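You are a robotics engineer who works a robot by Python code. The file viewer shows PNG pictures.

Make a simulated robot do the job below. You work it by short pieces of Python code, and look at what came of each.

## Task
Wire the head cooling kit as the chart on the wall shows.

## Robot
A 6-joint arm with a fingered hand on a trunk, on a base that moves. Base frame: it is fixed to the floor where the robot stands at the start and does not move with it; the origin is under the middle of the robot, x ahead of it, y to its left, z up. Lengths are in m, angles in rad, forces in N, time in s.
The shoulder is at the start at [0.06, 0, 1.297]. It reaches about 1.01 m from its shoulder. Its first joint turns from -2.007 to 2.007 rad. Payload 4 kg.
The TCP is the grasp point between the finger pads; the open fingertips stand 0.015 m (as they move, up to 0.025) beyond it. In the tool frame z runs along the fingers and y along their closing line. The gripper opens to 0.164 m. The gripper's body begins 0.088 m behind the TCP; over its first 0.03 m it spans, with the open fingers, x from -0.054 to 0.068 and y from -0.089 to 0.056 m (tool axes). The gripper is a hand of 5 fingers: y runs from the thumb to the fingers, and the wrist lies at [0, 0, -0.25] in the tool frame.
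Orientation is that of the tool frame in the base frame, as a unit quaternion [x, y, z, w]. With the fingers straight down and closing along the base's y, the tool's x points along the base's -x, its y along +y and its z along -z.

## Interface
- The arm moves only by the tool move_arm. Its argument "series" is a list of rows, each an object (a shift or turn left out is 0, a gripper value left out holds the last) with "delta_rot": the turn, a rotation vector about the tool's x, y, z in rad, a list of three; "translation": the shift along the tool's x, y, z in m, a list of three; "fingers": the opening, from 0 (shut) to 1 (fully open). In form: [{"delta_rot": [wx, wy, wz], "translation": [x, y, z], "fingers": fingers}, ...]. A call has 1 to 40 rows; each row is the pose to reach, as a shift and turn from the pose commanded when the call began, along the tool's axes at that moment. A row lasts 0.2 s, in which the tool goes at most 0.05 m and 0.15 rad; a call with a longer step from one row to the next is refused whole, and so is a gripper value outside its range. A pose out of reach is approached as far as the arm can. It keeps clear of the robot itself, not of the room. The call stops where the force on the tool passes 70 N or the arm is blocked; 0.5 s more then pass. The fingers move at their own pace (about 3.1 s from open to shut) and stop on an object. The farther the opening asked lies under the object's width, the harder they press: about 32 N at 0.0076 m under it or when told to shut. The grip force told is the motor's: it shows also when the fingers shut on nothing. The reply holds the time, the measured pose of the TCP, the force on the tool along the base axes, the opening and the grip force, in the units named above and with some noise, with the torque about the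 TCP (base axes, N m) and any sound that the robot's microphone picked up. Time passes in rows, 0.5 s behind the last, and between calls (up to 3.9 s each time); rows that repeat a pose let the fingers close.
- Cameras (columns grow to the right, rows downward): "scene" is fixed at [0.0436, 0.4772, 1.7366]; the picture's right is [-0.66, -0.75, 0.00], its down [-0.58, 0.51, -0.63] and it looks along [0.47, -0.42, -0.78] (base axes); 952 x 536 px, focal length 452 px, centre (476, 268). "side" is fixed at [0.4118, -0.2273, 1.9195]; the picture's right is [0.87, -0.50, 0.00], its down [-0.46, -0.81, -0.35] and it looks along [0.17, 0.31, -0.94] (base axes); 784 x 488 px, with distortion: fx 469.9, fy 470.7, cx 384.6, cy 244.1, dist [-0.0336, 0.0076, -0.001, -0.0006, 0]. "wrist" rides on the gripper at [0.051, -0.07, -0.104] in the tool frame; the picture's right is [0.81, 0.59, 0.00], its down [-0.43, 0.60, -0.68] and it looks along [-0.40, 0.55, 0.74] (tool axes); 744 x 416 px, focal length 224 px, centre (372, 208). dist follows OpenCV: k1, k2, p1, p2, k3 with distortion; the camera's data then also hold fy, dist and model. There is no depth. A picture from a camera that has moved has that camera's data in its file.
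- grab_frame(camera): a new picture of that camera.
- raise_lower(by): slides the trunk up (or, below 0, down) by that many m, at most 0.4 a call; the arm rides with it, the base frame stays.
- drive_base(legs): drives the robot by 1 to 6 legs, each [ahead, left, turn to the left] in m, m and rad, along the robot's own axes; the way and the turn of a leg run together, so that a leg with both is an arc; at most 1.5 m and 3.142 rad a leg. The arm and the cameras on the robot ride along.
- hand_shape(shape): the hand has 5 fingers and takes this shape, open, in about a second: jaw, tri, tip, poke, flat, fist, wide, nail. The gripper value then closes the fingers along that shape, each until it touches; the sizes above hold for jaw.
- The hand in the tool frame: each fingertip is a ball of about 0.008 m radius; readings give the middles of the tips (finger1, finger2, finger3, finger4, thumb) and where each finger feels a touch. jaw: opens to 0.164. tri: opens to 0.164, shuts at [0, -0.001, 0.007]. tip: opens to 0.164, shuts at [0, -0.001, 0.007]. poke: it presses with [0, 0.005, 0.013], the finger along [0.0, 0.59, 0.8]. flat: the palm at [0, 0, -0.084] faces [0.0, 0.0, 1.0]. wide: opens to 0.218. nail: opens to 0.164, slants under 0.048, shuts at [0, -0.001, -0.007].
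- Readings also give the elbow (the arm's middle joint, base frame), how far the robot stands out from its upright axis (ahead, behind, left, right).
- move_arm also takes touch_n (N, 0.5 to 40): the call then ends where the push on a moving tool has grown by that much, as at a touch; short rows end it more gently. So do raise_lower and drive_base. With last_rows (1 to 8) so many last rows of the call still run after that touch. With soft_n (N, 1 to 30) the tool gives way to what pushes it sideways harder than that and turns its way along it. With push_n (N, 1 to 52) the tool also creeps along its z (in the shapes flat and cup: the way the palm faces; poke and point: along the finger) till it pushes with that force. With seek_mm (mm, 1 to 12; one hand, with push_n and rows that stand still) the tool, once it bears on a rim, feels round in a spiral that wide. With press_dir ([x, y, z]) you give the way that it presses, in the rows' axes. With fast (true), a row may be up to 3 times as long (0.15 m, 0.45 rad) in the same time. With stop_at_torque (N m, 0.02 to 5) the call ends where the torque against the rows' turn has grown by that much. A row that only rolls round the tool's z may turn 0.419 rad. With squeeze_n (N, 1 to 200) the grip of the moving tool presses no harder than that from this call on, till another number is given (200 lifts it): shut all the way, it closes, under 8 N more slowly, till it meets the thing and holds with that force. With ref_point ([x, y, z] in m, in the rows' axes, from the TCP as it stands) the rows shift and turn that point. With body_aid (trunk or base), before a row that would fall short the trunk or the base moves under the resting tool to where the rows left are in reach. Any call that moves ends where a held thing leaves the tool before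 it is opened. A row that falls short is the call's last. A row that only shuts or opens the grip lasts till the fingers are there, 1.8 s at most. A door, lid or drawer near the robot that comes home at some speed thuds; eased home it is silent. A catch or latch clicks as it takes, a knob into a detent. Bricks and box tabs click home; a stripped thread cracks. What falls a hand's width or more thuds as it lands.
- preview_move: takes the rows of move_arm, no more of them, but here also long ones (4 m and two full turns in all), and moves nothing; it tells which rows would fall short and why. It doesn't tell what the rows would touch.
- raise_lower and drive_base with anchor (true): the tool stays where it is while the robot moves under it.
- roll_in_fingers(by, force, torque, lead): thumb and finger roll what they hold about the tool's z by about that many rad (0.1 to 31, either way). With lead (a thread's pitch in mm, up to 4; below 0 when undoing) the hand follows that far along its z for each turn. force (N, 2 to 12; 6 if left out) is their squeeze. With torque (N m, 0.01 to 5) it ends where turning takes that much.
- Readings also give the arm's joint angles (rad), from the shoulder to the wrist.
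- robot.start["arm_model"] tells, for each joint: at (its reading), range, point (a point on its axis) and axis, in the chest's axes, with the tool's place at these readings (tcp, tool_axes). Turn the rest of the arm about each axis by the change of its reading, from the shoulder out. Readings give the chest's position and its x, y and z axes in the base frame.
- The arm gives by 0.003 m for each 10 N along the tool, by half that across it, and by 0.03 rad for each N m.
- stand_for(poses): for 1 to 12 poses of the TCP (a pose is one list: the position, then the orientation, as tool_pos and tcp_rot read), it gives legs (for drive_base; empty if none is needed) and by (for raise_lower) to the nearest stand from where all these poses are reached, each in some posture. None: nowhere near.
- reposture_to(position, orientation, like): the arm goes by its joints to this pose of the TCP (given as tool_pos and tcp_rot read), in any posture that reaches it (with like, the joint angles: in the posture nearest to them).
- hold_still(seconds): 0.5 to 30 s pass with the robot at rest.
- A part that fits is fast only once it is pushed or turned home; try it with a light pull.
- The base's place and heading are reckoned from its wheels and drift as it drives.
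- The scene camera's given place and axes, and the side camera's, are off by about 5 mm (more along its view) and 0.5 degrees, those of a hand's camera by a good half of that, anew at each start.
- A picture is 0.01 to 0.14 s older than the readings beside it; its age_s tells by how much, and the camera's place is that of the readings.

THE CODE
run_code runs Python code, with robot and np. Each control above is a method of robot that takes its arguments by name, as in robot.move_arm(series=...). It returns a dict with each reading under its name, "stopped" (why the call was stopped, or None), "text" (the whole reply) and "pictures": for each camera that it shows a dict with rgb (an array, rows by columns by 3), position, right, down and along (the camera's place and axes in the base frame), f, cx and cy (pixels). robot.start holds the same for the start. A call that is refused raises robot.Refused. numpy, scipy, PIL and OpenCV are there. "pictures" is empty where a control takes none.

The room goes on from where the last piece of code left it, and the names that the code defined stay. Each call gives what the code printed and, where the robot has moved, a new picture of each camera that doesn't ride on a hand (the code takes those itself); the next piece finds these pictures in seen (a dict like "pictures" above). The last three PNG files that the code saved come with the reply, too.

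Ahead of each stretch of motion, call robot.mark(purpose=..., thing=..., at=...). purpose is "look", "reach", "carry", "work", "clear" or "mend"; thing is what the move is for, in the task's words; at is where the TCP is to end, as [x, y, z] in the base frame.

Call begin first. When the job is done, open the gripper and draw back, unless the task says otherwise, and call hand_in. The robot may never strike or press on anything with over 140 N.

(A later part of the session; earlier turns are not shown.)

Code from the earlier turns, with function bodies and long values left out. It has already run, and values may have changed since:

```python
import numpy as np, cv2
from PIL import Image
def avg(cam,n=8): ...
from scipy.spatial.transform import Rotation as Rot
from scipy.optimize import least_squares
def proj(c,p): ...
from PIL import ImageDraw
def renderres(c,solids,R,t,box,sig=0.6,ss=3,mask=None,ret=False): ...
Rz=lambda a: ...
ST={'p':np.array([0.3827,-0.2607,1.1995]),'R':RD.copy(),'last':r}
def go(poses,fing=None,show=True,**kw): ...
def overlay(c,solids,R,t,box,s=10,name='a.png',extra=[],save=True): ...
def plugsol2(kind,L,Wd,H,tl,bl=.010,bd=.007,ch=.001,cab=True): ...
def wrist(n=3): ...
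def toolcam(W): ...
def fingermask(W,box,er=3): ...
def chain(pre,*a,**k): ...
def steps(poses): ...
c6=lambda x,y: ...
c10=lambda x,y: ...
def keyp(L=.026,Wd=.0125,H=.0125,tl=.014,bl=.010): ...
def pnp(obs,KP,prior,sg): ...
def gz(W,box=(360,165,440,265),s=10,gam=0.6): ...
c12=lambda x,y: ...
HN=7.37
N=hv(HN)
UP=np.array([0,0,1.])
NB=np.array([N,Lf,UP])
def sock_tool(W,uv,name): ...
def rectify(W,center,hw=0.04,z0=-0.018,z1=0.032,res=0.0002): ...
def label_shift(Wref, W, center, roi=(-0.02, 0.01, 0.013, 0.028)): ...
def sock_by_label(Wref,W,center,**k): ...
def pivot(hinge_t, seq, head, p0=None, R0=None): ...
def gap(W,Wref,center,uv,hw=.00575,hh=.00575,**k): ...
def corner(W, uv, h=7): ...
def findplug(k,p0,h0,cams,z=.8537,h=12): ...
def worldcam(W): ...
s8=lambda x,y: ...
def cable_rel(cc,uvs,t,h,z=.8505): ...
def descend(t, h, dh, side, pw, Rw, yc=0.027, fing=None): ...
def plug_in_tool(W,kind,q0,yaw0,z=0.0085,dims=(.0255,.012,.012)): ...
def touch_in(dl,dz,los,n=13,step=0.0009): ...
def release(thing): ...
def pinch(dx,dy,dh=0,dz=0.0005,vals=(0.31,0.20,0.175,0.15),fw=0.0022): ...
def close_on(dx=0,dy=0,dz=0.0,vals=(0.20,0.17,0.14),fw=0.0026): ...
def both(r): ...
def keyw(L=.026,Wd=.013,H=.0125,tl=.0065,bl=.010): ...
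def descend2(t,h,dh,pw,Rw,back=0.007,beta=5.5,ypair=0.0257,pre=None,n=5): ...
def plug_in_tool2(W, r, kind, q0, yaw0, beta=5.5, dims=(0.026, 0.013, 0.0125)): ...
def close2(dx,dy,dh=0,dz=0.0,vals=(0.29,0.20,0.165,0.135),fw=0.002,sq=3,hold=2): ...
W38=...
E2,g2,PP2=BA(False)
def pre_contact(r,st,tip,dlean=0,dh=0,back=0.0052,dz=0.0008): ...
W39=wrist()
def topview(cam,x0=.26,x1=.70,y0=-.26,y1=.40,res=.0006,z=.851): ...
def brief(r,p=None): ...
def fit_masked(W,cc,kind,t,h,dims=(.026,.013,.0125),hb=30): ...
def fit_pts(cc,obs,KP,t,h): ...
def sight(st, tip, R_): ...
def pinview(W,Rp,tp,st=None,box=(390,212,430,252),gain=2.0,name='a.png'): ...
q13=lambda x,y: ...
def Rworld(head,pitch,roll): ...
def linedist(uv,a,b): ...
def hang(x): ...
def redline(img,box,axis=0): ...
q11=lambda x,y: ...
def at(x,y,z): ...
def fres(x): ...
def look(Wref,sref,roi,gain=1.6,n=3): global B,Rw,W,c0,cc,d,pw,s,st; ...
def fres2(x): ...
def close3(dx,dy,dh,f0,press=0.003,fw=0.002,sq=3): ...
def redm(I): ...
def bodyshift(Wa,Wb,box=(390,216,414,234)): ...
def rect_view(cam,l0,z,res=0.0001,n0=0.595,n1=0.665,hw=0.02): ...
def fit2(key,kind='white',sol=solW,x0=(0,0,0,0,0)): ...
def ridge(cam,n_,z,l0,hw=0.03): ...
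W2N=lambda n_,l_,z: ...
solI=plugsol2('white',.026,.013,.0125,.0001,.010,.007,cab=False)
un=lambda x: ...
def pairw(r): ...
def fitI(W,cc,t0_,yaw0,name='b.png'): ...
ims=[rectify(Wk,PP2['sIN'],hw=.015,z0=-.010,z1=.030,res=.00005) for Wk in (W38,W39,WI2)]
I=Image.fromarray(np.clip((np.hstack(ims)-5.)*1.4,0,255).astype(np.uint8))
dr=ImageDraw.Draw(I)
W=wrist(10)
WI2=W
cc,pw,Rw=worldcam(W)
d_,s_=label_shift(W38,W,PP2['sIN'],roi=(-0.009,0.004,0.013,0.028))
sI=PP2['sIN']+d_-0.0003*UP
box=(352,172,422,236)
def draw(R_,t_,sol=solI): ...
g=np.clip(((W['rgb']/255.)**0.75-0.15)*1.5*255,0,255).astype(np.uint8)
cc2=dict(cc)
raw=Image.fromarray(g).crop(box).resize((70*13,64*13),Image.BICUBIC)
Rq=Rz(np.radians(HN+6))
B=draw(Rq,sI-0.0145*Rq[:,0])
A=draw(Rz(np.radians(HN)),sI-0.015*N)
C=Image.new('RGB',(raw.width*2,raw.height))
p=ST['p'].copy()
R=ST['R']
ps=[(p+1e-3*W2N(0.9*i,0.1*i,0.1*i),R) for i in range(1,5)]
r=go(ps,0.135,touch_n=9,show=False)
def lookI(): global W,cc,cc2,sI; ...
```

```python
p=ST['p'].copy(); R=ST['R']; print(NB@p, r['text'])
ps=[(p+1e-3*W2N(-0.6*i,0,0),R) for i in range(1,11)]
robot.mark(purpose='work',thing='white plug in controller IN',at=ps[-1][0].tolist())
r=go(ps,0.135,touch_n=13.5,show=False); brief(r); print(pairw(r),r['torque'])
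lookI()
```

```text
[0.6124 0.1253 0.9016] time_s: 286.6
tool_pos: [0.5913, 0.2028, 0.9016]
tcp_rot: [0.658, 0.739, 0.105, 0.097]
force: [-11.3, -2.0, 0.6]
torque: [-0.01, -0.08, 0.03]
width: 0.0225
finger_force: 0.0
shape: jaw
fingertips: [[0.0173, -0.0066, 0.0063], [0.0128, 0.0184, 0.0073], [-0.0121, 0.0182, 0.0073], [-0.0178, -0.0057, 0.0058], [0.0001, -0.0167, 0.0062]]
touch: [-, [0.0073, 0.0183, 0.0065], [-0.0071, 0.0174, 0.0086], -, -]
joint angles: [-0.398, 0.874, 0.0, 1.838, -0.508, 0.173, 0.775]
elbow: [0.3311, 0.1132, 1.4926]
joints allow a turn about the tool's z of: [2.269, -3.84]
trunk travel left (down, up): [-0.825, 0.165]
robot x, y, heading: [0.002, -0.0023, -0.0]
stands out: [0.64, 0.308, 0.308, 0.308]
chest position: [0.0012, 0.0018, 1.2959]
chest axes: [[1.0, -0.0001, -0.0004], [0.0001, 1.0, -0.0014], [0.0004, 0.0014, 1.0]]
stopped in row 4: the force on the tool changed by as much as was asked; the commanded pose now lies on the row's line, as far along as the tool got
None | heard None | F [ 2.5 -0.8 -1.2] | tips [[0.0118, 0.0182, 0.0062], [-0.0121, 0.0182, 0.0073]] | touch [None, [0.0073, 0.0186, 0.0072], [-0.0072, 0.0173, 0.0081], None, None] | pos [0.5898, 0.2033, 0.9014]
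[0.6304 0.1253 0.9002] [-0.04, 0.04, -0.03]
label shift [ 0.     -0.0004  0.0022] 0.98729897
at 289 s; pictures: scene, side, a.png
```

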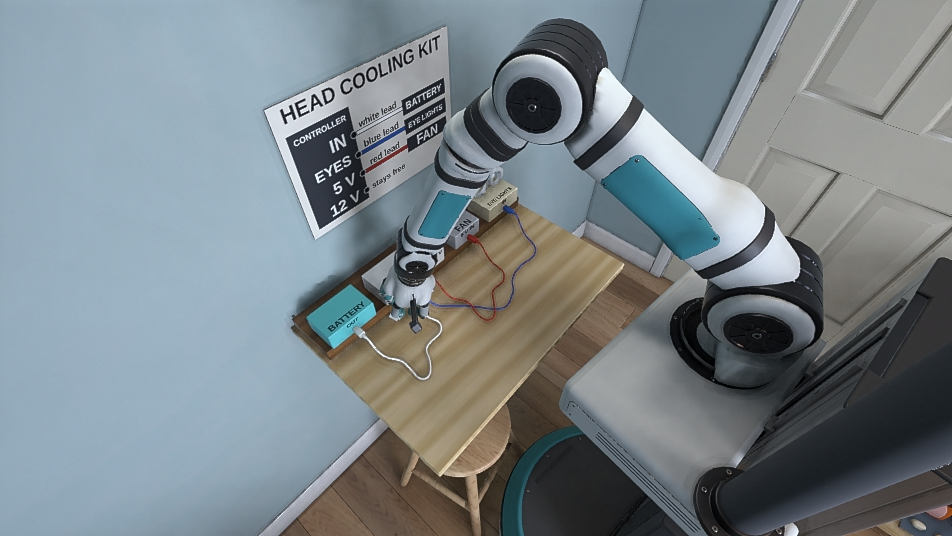

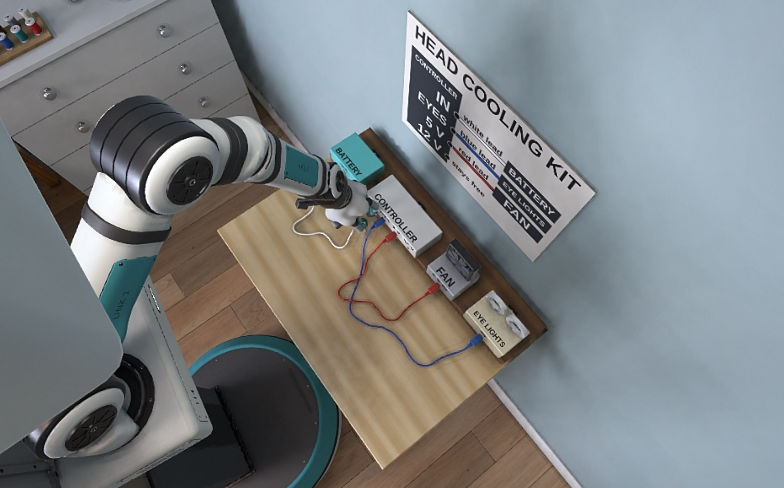

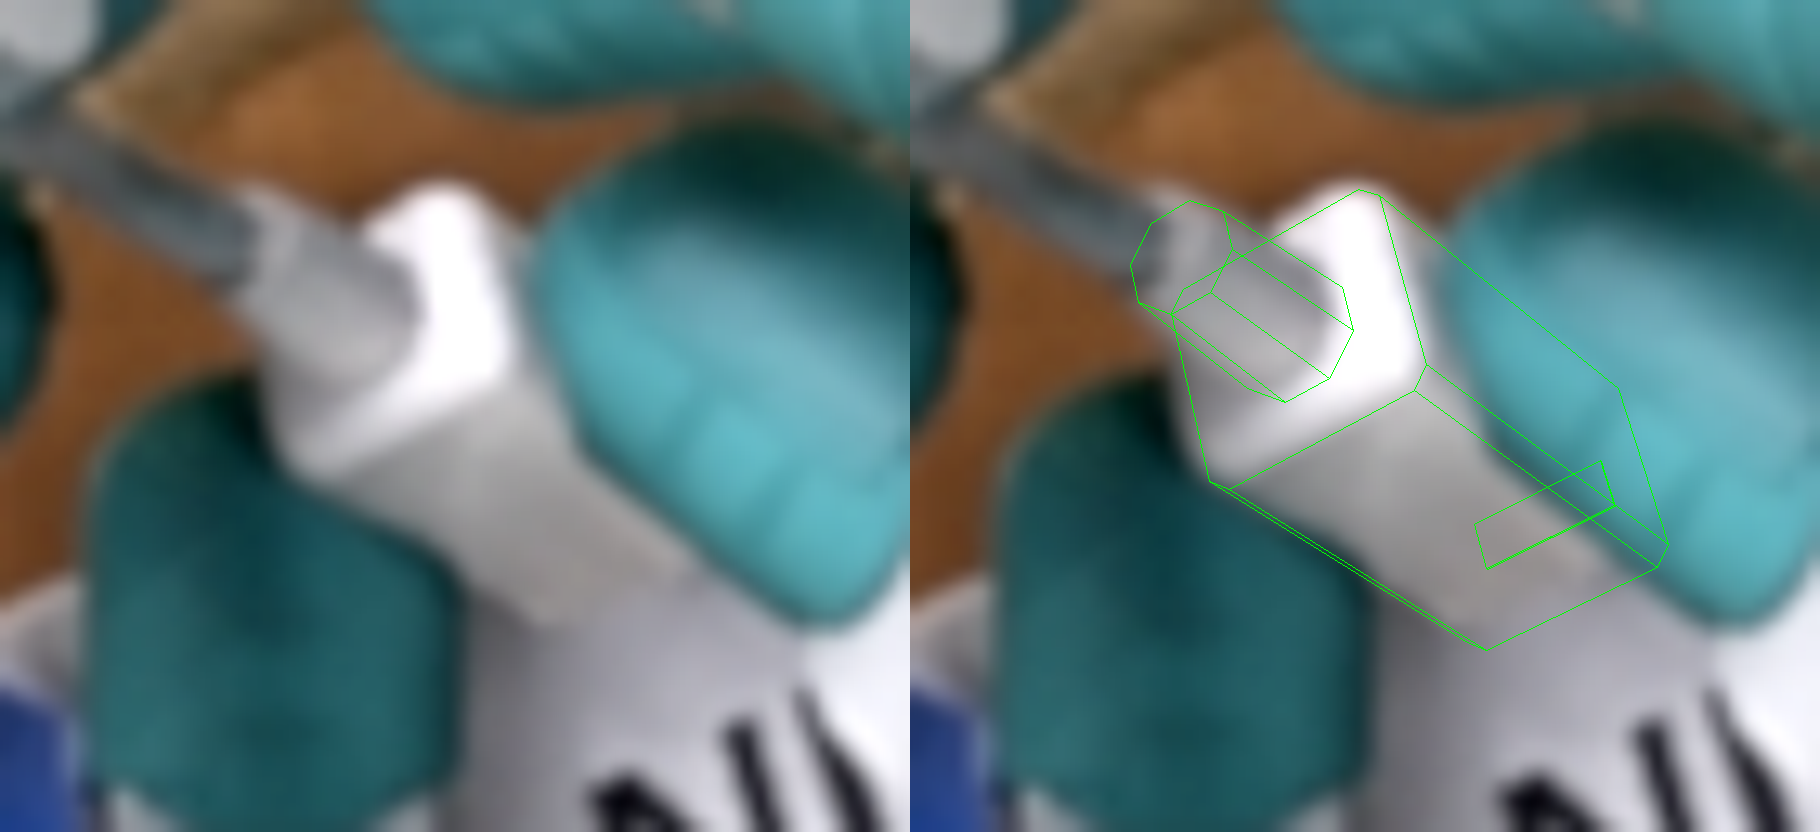

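```python
p=ST['p'].copy(); R=ST['R']
ps=[(p+1e-3*W2N(-0.5*k,0.4*k,0.7*k),R) for k in (.4,.8,1,1,1)]
robot.mark(purpose='work',thing='white plug in controller IN',at=ps[-1][0].tolist())
r=go(ps,0.135,show=False); brief(r); print(pairw(r),r['torque']); print([l for l in r['text'].split('\n') if 'mean' in l or 'force' in l])
lookI()
```

```text
None | heard None | F [ 3.9 -0.7 -1.5] | tips [[0.0121, 0.0166, 0.0079], [-0.0113, 0.0167, 0.0065]] | touch [None, [0.0071, 0.0174, 0.0063], [-0.0072, 0.0167, 0.0067], None, None] | pos [0.5898, 0.2041, 0.9018]
[0.6291 0.1267 0.8997] [0.01, 0.03, 0.01]
['force: [4.0, -0.2, -1.5]', 'mean force: [4.22, -0.1, -1.58]', 'finger_force: 0.1']
label shift [ 0.     -0.0004  0.002 ] 0.9859733
at 291 s; pictures: scene, side, a.png
```

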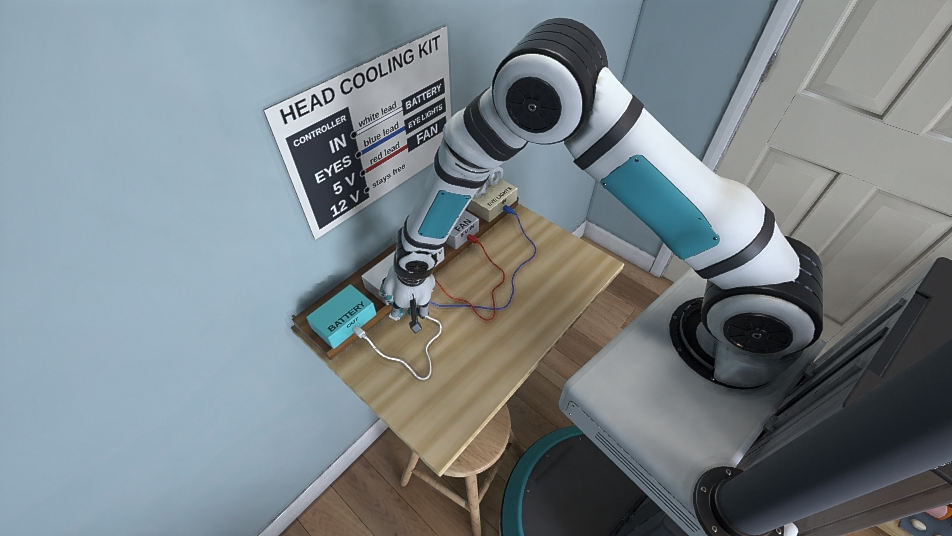

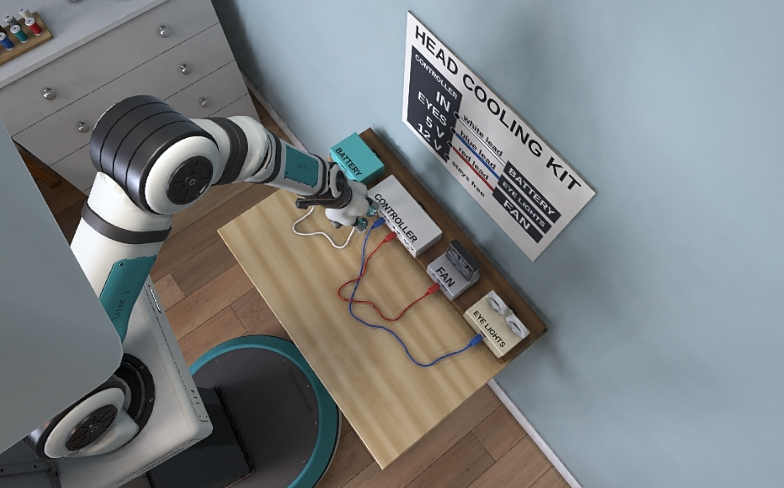

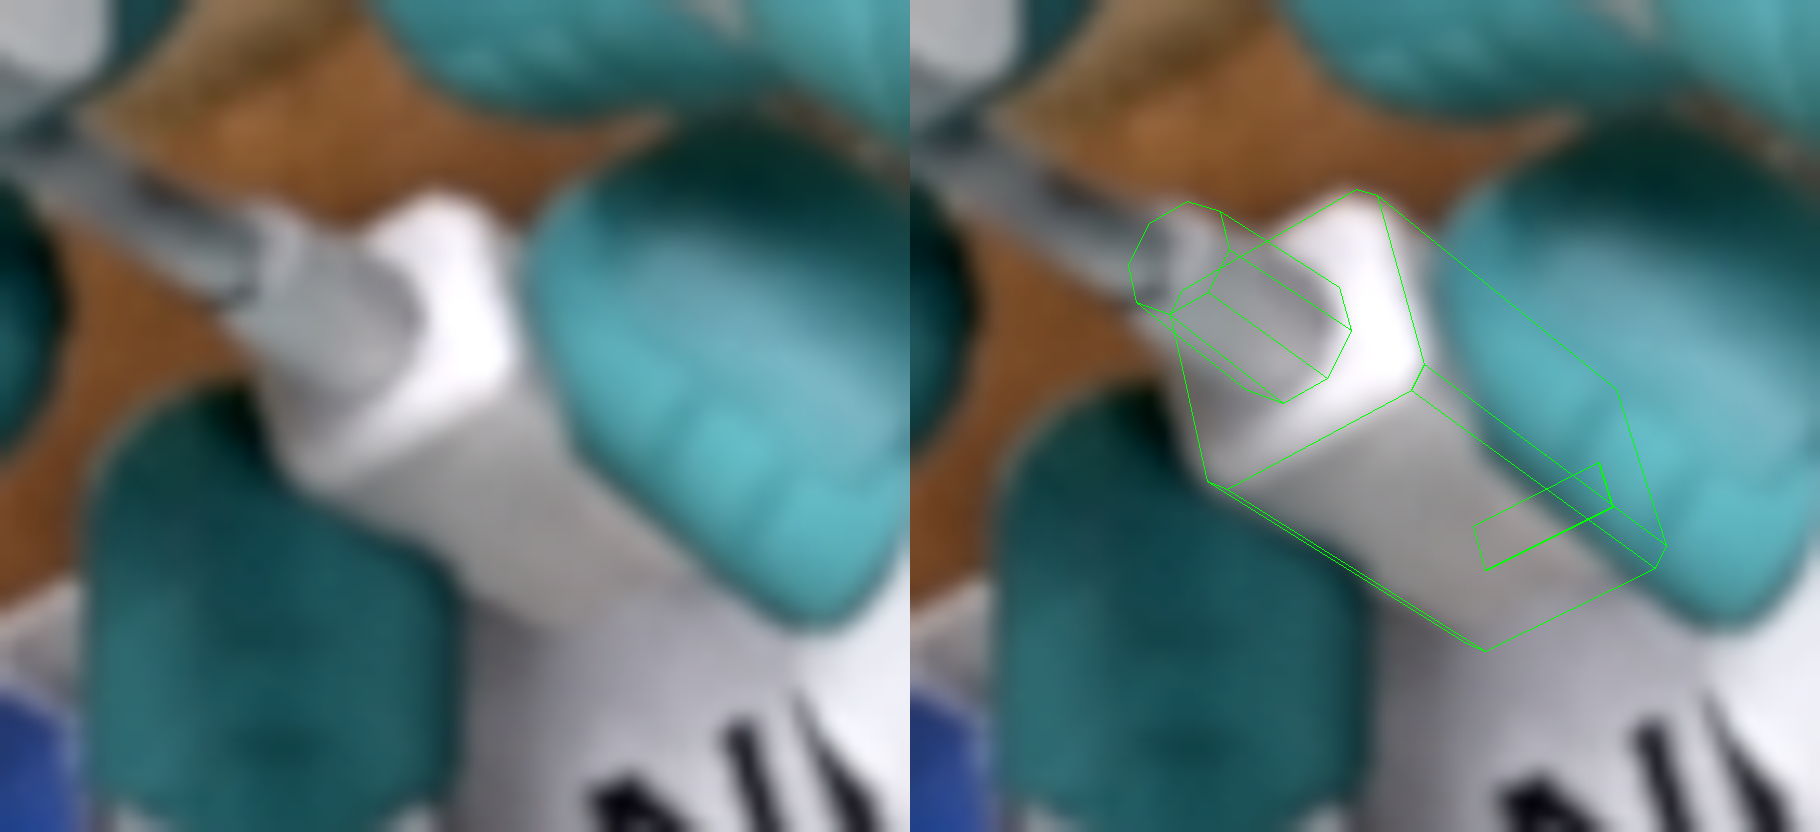

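```python
p=ST['p'].copy(); R=ST['R']
ps=[(p+1e-3*W2N(0,-1.0*k,-2.2*k),R) for k in (.25,.5,.75,1,1,1)]
robot.mark(purpose='work',thing='white plug in controller IN',at=ps[-1][0].tolist())
r=go(ps,0.135,show=False); brief(r); print(pairw(r),r['torque']); print([l for l in r['text'].split('\n') if 'mean' in l or 'force' in l])
lookI()
```

```text
None | heard None | F [ 7.1 -0.4 -0.3] | tips [[0.013, 0.0165, 0.0065], [-0.0119, 0.016, 0.0067]] | touch [None, [0.0073, 0.016, 0.0059], [-0.0075, 0.0164, 0.0069], None, None] | pos [0.592, 0.2023, 0.9004]
[0.6305 0.1248 0.8988] [0.0, 0.0, -0.03]
['force: [7.1, 0.5, -0.3]', 'mean force: [6.7, 0.11, -0.34]', 'finger_force: 0.1']
label shift [ 0.     -0.0012  0.0014] 0.9847618
at 292 s; pictures: scene, side, a.png
```

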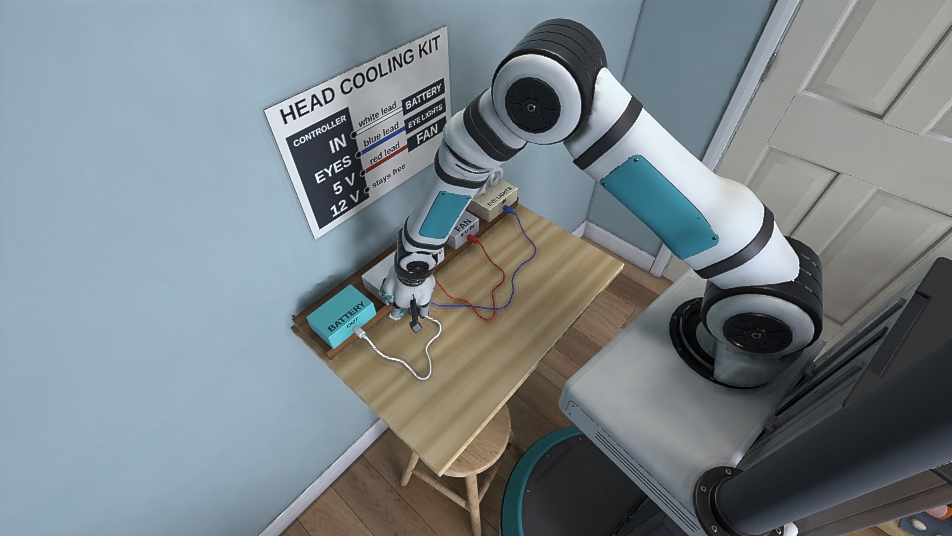

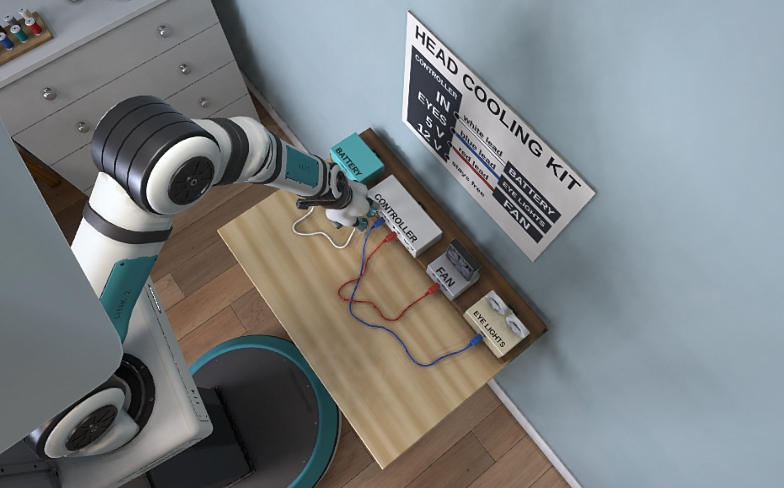

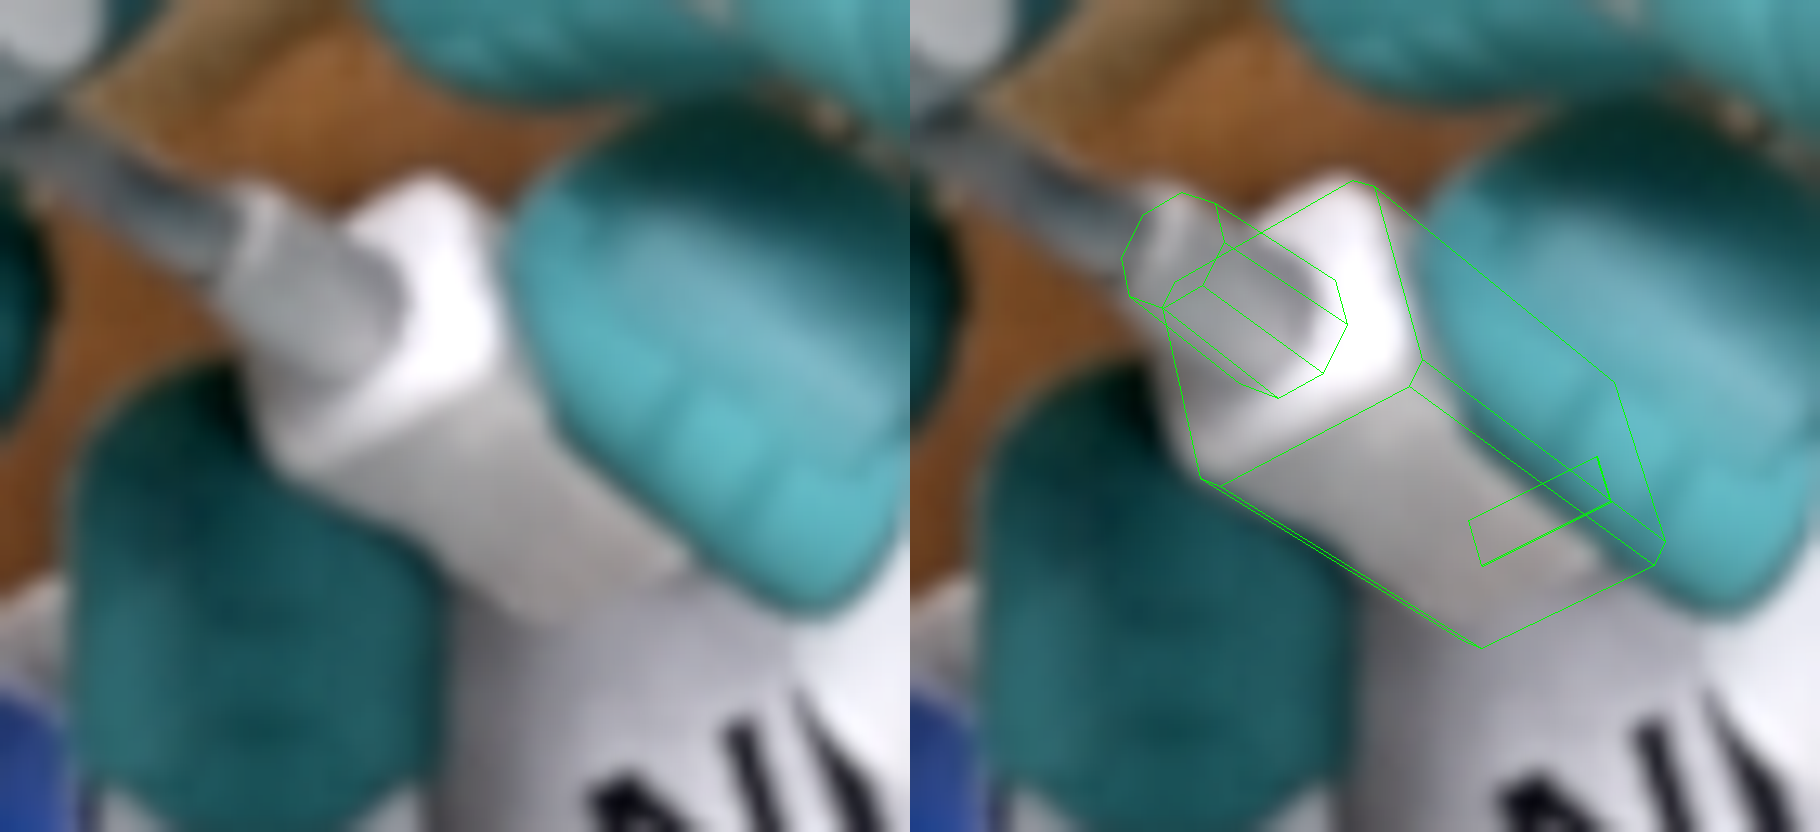

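```python
p=ST['p'].copy(); R=ST['R']
ps=[(p+1e-3*W2N(a_,0,0),R) for a_ in (1.5,2.5,2.0,1.0,0.0,0.0)]
robot.mark(purpose='clear',thing='white plug in controller IN',at=ps[-1][0].tolist())
r=go(ps,[.135,.17,.21,.235,.25,.25],squeeze_n=200,show=False); brief(r); print(pairw(r),r['torque'],r['fingertips'])
lookI()
```

```text
None | heard None | F [-4.1 -1.7 -2. ] | tips [[0.0131, 0.0208, 0.0042], [-0.0127, 0.0218, 0.0033]] | touch [None, [0.007, 0.0214, 0.004], [-0.0068, 0.0222, 0.0038], None, None] | pos [0.5879, 0.2019, 0.8983]
[0.6304 0.1246 0.9009] [0.04, -0.08, 0.05] [[0.0264, -0.0084, 0.0057], [0.0131, 0.0208, 0.0042], [-0.0127, 0.0218, 0.0033], [-0.0272, -0.0094, 0.0063], [-0.0003, -0.029, 0.006]]
label shift [ 0.     -0.0004  0.0018] 0.98967785
at 294 s; pictures: scene, side, a.png
```

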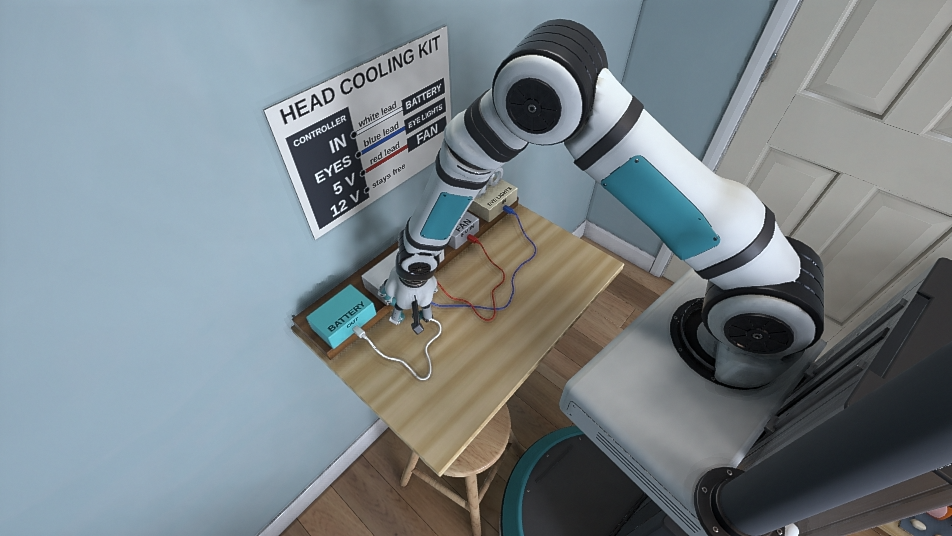

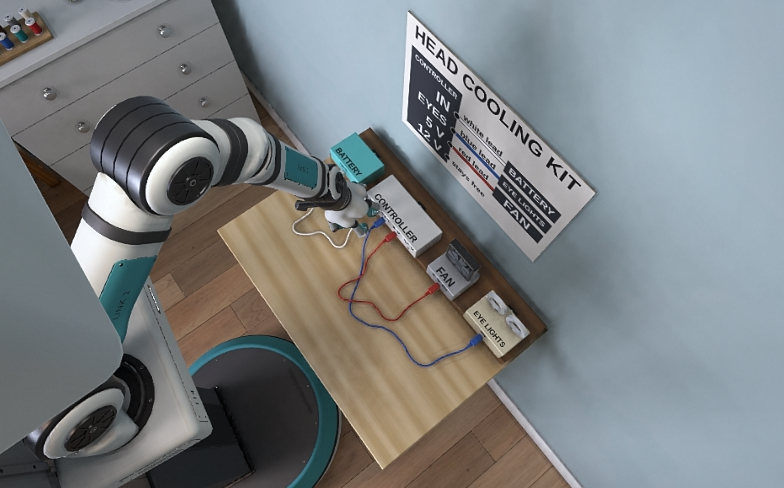

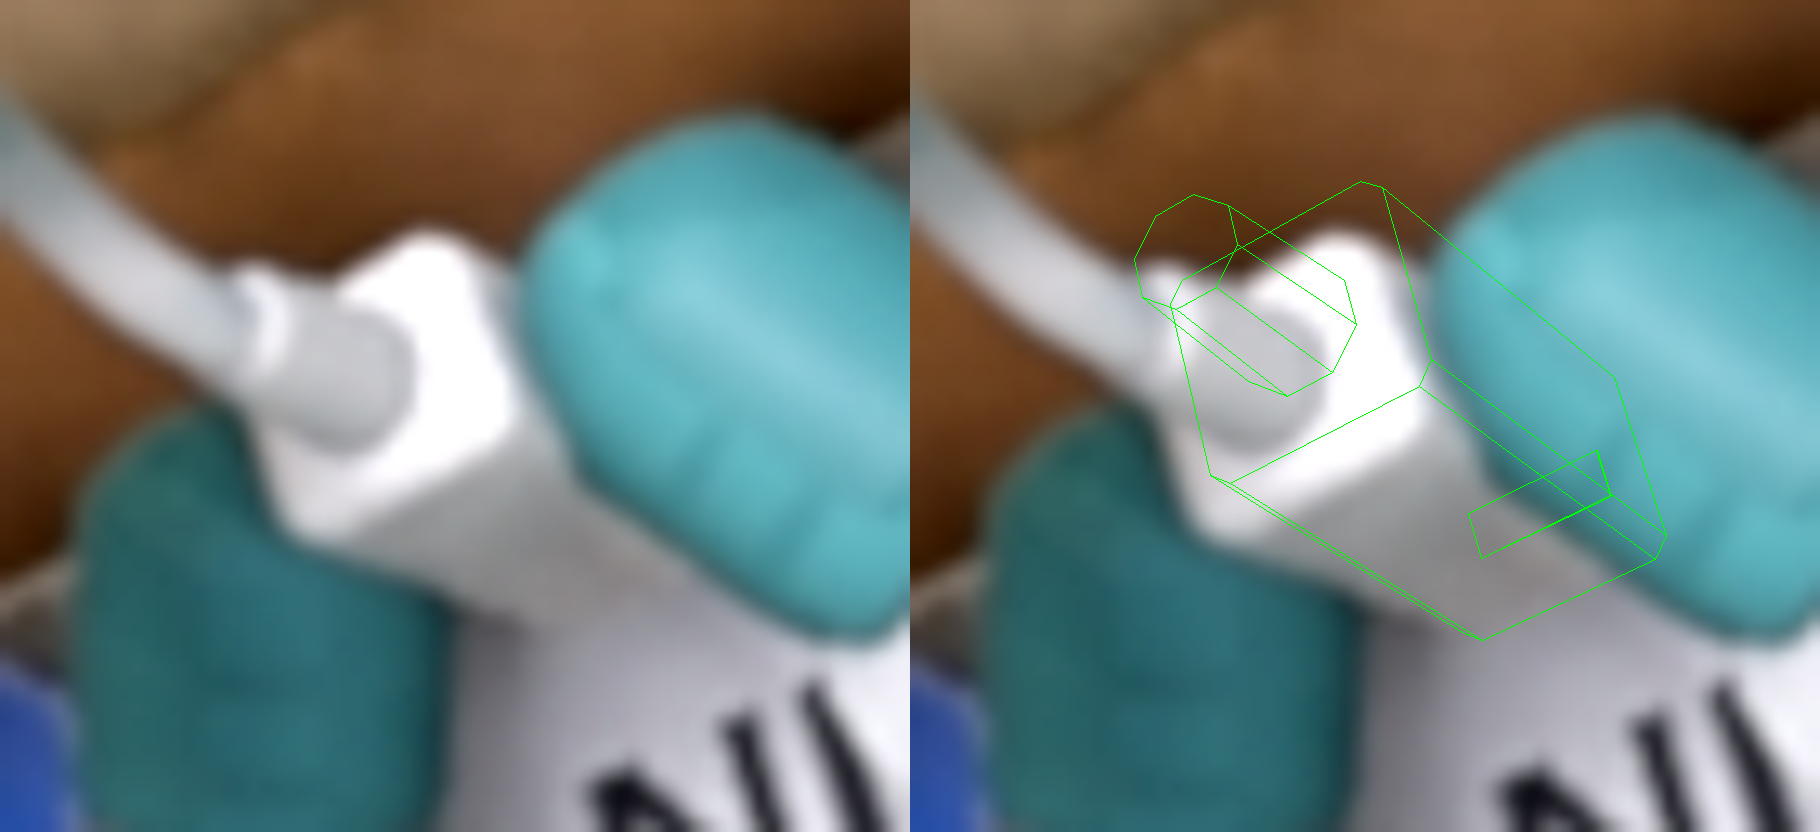

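```python
p=ST['p'].copy(); R=ST['R']
seq=[(0,-1.2,.28),(-1.0,-2.2,.32),(-3.0,-3.0,.36),(-5.5,-3.5,.40),(-8,-3.5,.42),(-9.5,-3.5,.42)]
ps=[(p+1e-3*W2N(a_,-0.3,b_),R) for a_,b_,f_ in seq]
robot.mark(purpose='clear',thing='white plug in controller IN',at=ps[-1][0].tolist())
r=go(ps,[s_[2] for s_ in seq],show=False); brief(r); print(pairw(r),r['torque'],r['fingertips'])
lookI()
Image.fromarray(W['rgb']).crop((240,80,520,300)).resize((1400,1100),Image.LANCZOS).save('w.png')
```

```text
None | heard None | F [-7.1  2.2  0.2] | tips [[0.0284, 0.0426, 0.0073], [-0.0246, 0.0362, 0.0065]] | touch [None, [0.0275, 0.0497, 0.0073], [-0.0341, 0.0559, -0.0085], None, None] | pos [0.5778, 0.2014, 0.8964]
[0.6386 0.1267 0.9012] [-0.01, -0.11, 0.03] [[0.0396, -0.013, 0.0073], [0.0284, 0.0426, 0.0073], [-0.0246, 0.0362, 0.0065], [-0.0396, -0.0137, 0.006], [0.0001, -0.042, 0.0059]]
label shift [ 0.     -0.0008  0.0022] 0.990416
at 296 s; pictures: scene, side, a.png, w.png
```

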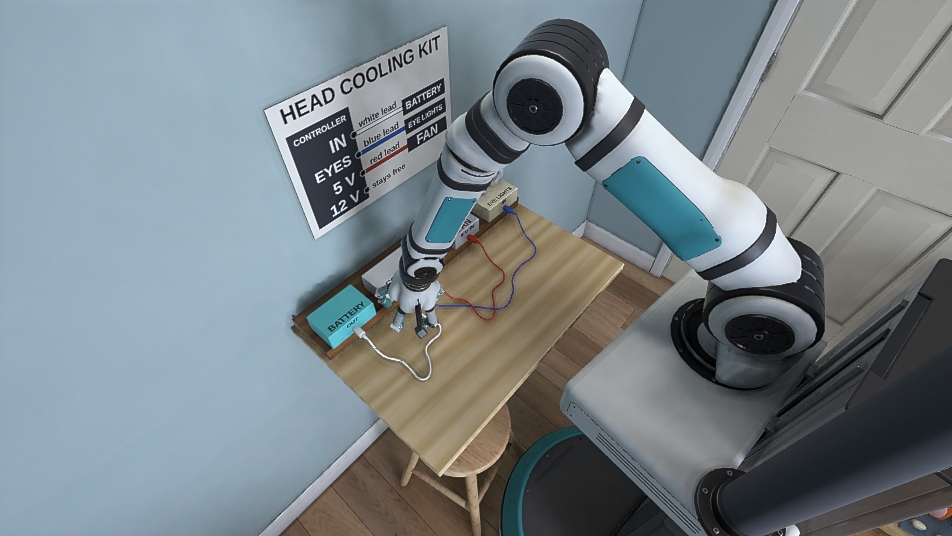

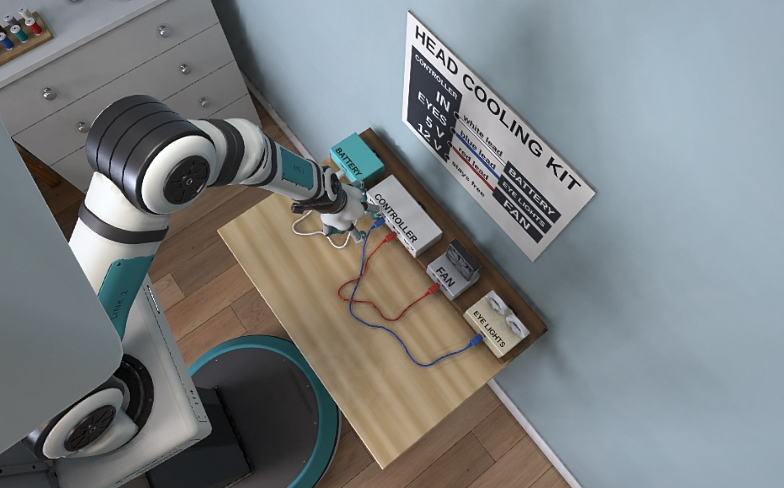

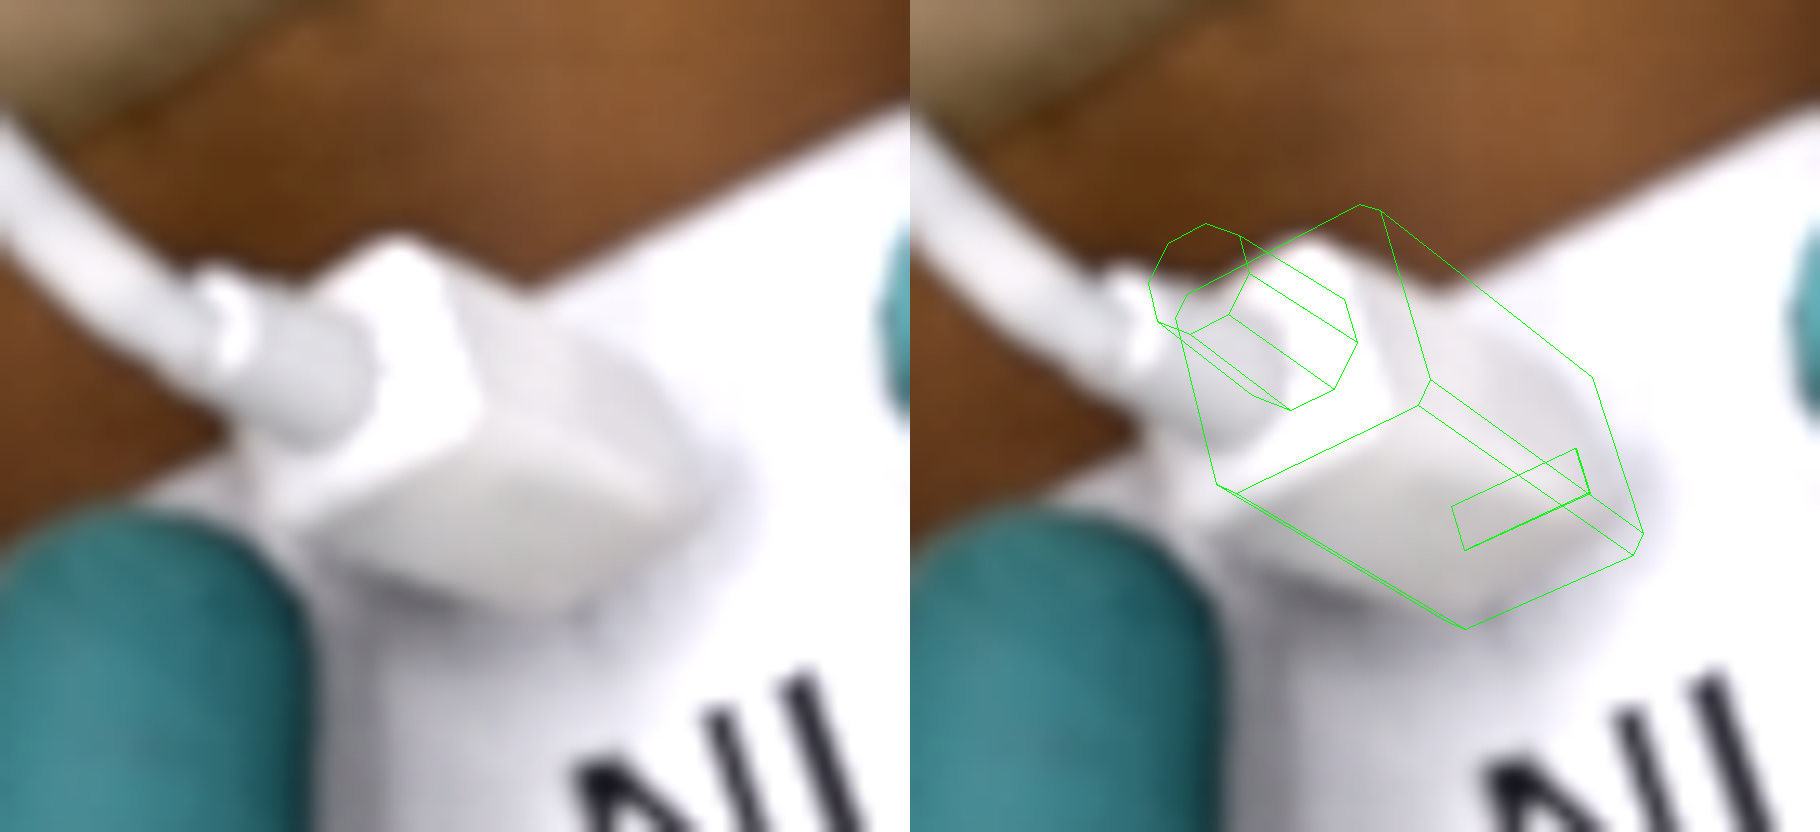

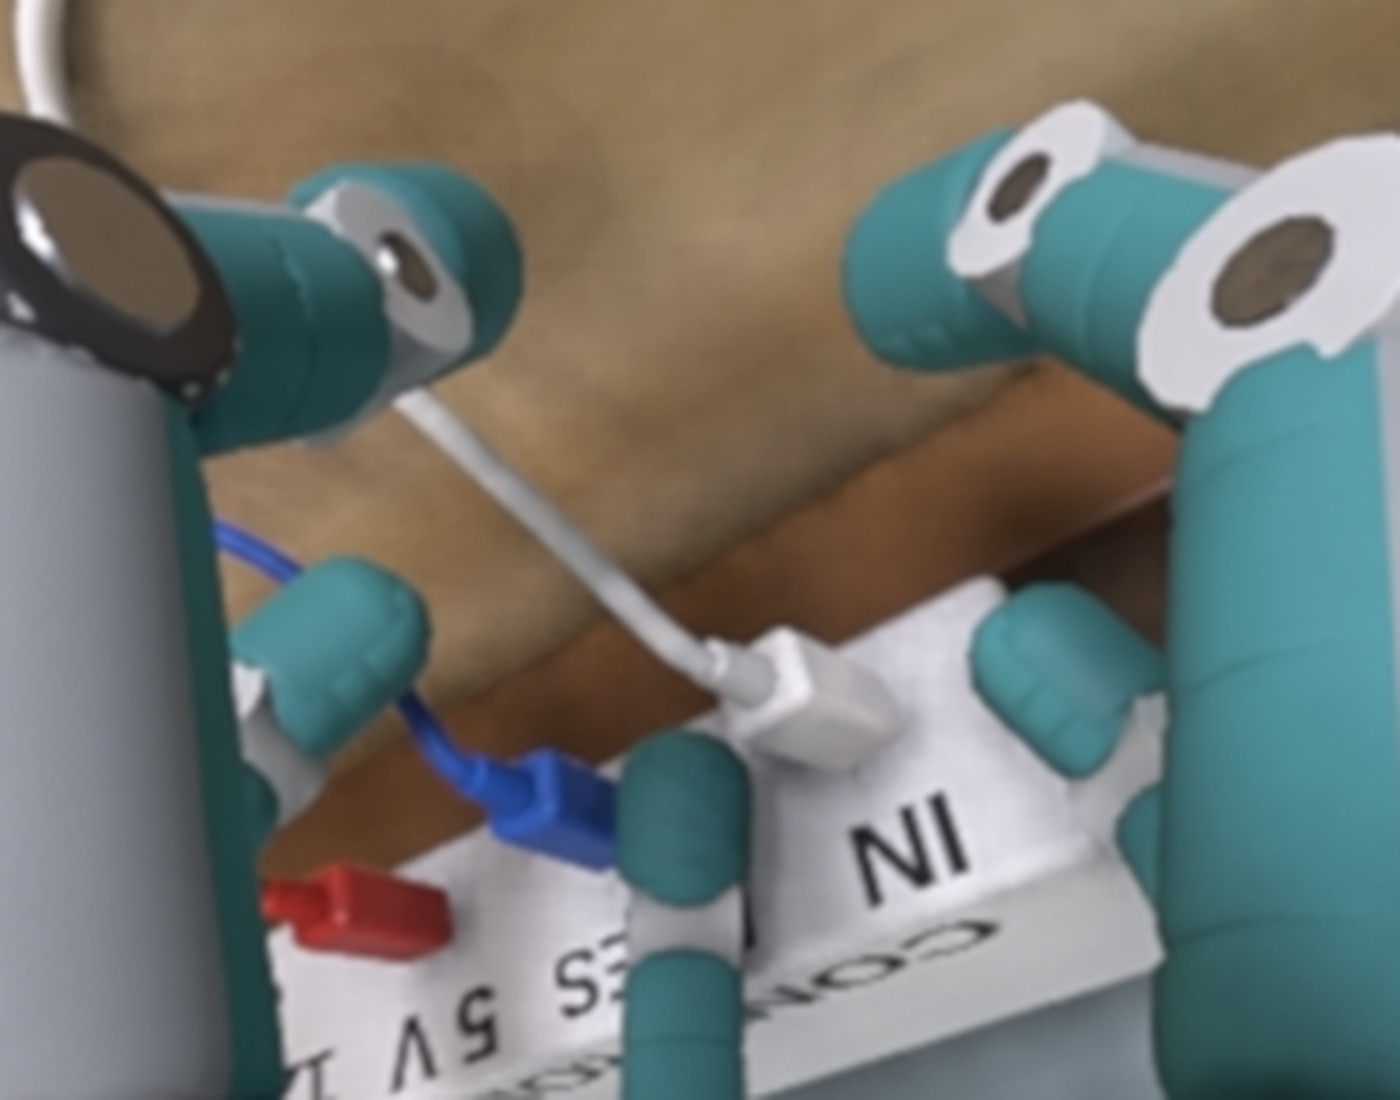

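```python
W=wrist(12); WI3=W; cc,pw,Rw=worldcam(W)
d_,s_=label_shift(W38,W,PP2['sIN'],roi=(-0.009,0.009,0.013,0.028)); print(NB@d_,s_)
def fit_seat(W,cc,sock,kind,dims,bl=.010,bd=.007,hb=(26,22,24,22),name=None,x0=(0.5,0,0)):
    sol=plugsol2(kind,*dims,.0001,bl,bd,cab=False)
    u=np.round(proj(cc,sock-0.016*N)).astype(int); box=(u[0]-hb[0],u[1]-hb[1],u[0]+hb[2],u[1]+hb[3]); m=fingermask(W,box)
    def un(x):
        R_=Rz(np.radians(HN+2*x[1]))@Rot.from_rotvec([0,np.radians(2*x[2]),0]).as_matrix()
        return R_,sock-R_[:,0]*(dims[0]/2+x[0]*1e-3)
    rr=least_squares(lambda x:renderres(cc,sol,*un(x),box,sig=.6,mask=m),np.array(x0,float)+.01,loss='soft_l1',f_scale=8,max_nfev=40)
    print(kind,dims,'gap %.1f mm yaw %.1f rear-up %.1f cost %.0f'%(rr.x[0],2*rr.x[1],2*rr.x[2],rr.cost))
    return overlay(cc,sol,*un(rr.x),box,16,save=False)
sI=PP2['sIN']+d_-0.0003*UP
A=fit_seat(W,cc,sI,'white',(.026,.013,.0125),x0=(0.5,1.5,3))
A2=fit_seat(W,cc,sI,'white',(.025,.013,.012),x0=(0.5,1.5,3))
B=fit_seat(W,cc,PP2['s5']+d_-0.0003*UP,'red',(.026,.013,.0125))
C=Image.new('RGB',(A.width+B.width,A.height)); C.paste(A,(0,0)); C.paste(B,(A.width,0)); C.save('a.png')
Image.fromarray(W['rgb']).crop((370,190,435,250)).resize((1300,1200),Image.BICUBIC).save('b.png')
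sd=avg('side',16); sc=avg('scene',16)
C=Image.new('RGB',(1600,800)); C.paste(Image.fromarray(sd['rgb']).crop((345,185,405,245)).resize((800,800),Image.LANCZOS),(0,0)); C.paste(Image.fromarray(sc['rgb']).crop((370,270,430,330)).resize((800,800),Image.LANCZOS),(800,0)); C.save('c.png')
```

```text
[ 0.     -0.0008  0.0022] 0.9920102
white (0.026, 0.013, 0.0125) gap -2.3 mm yaw 10.5 rear-up -2.5 cost 582932
white (0.025, 0.013, 0.012) gap -0.5 mm yaw 9.2 rear-up -1.1 cost 590651
red (0.026, 0.013, 0.0125) gap 1.8 mm yaw -2.6 rear-up 1.9 cost 536078
at 296 s; pictures: a.png, b.png, c.png
```

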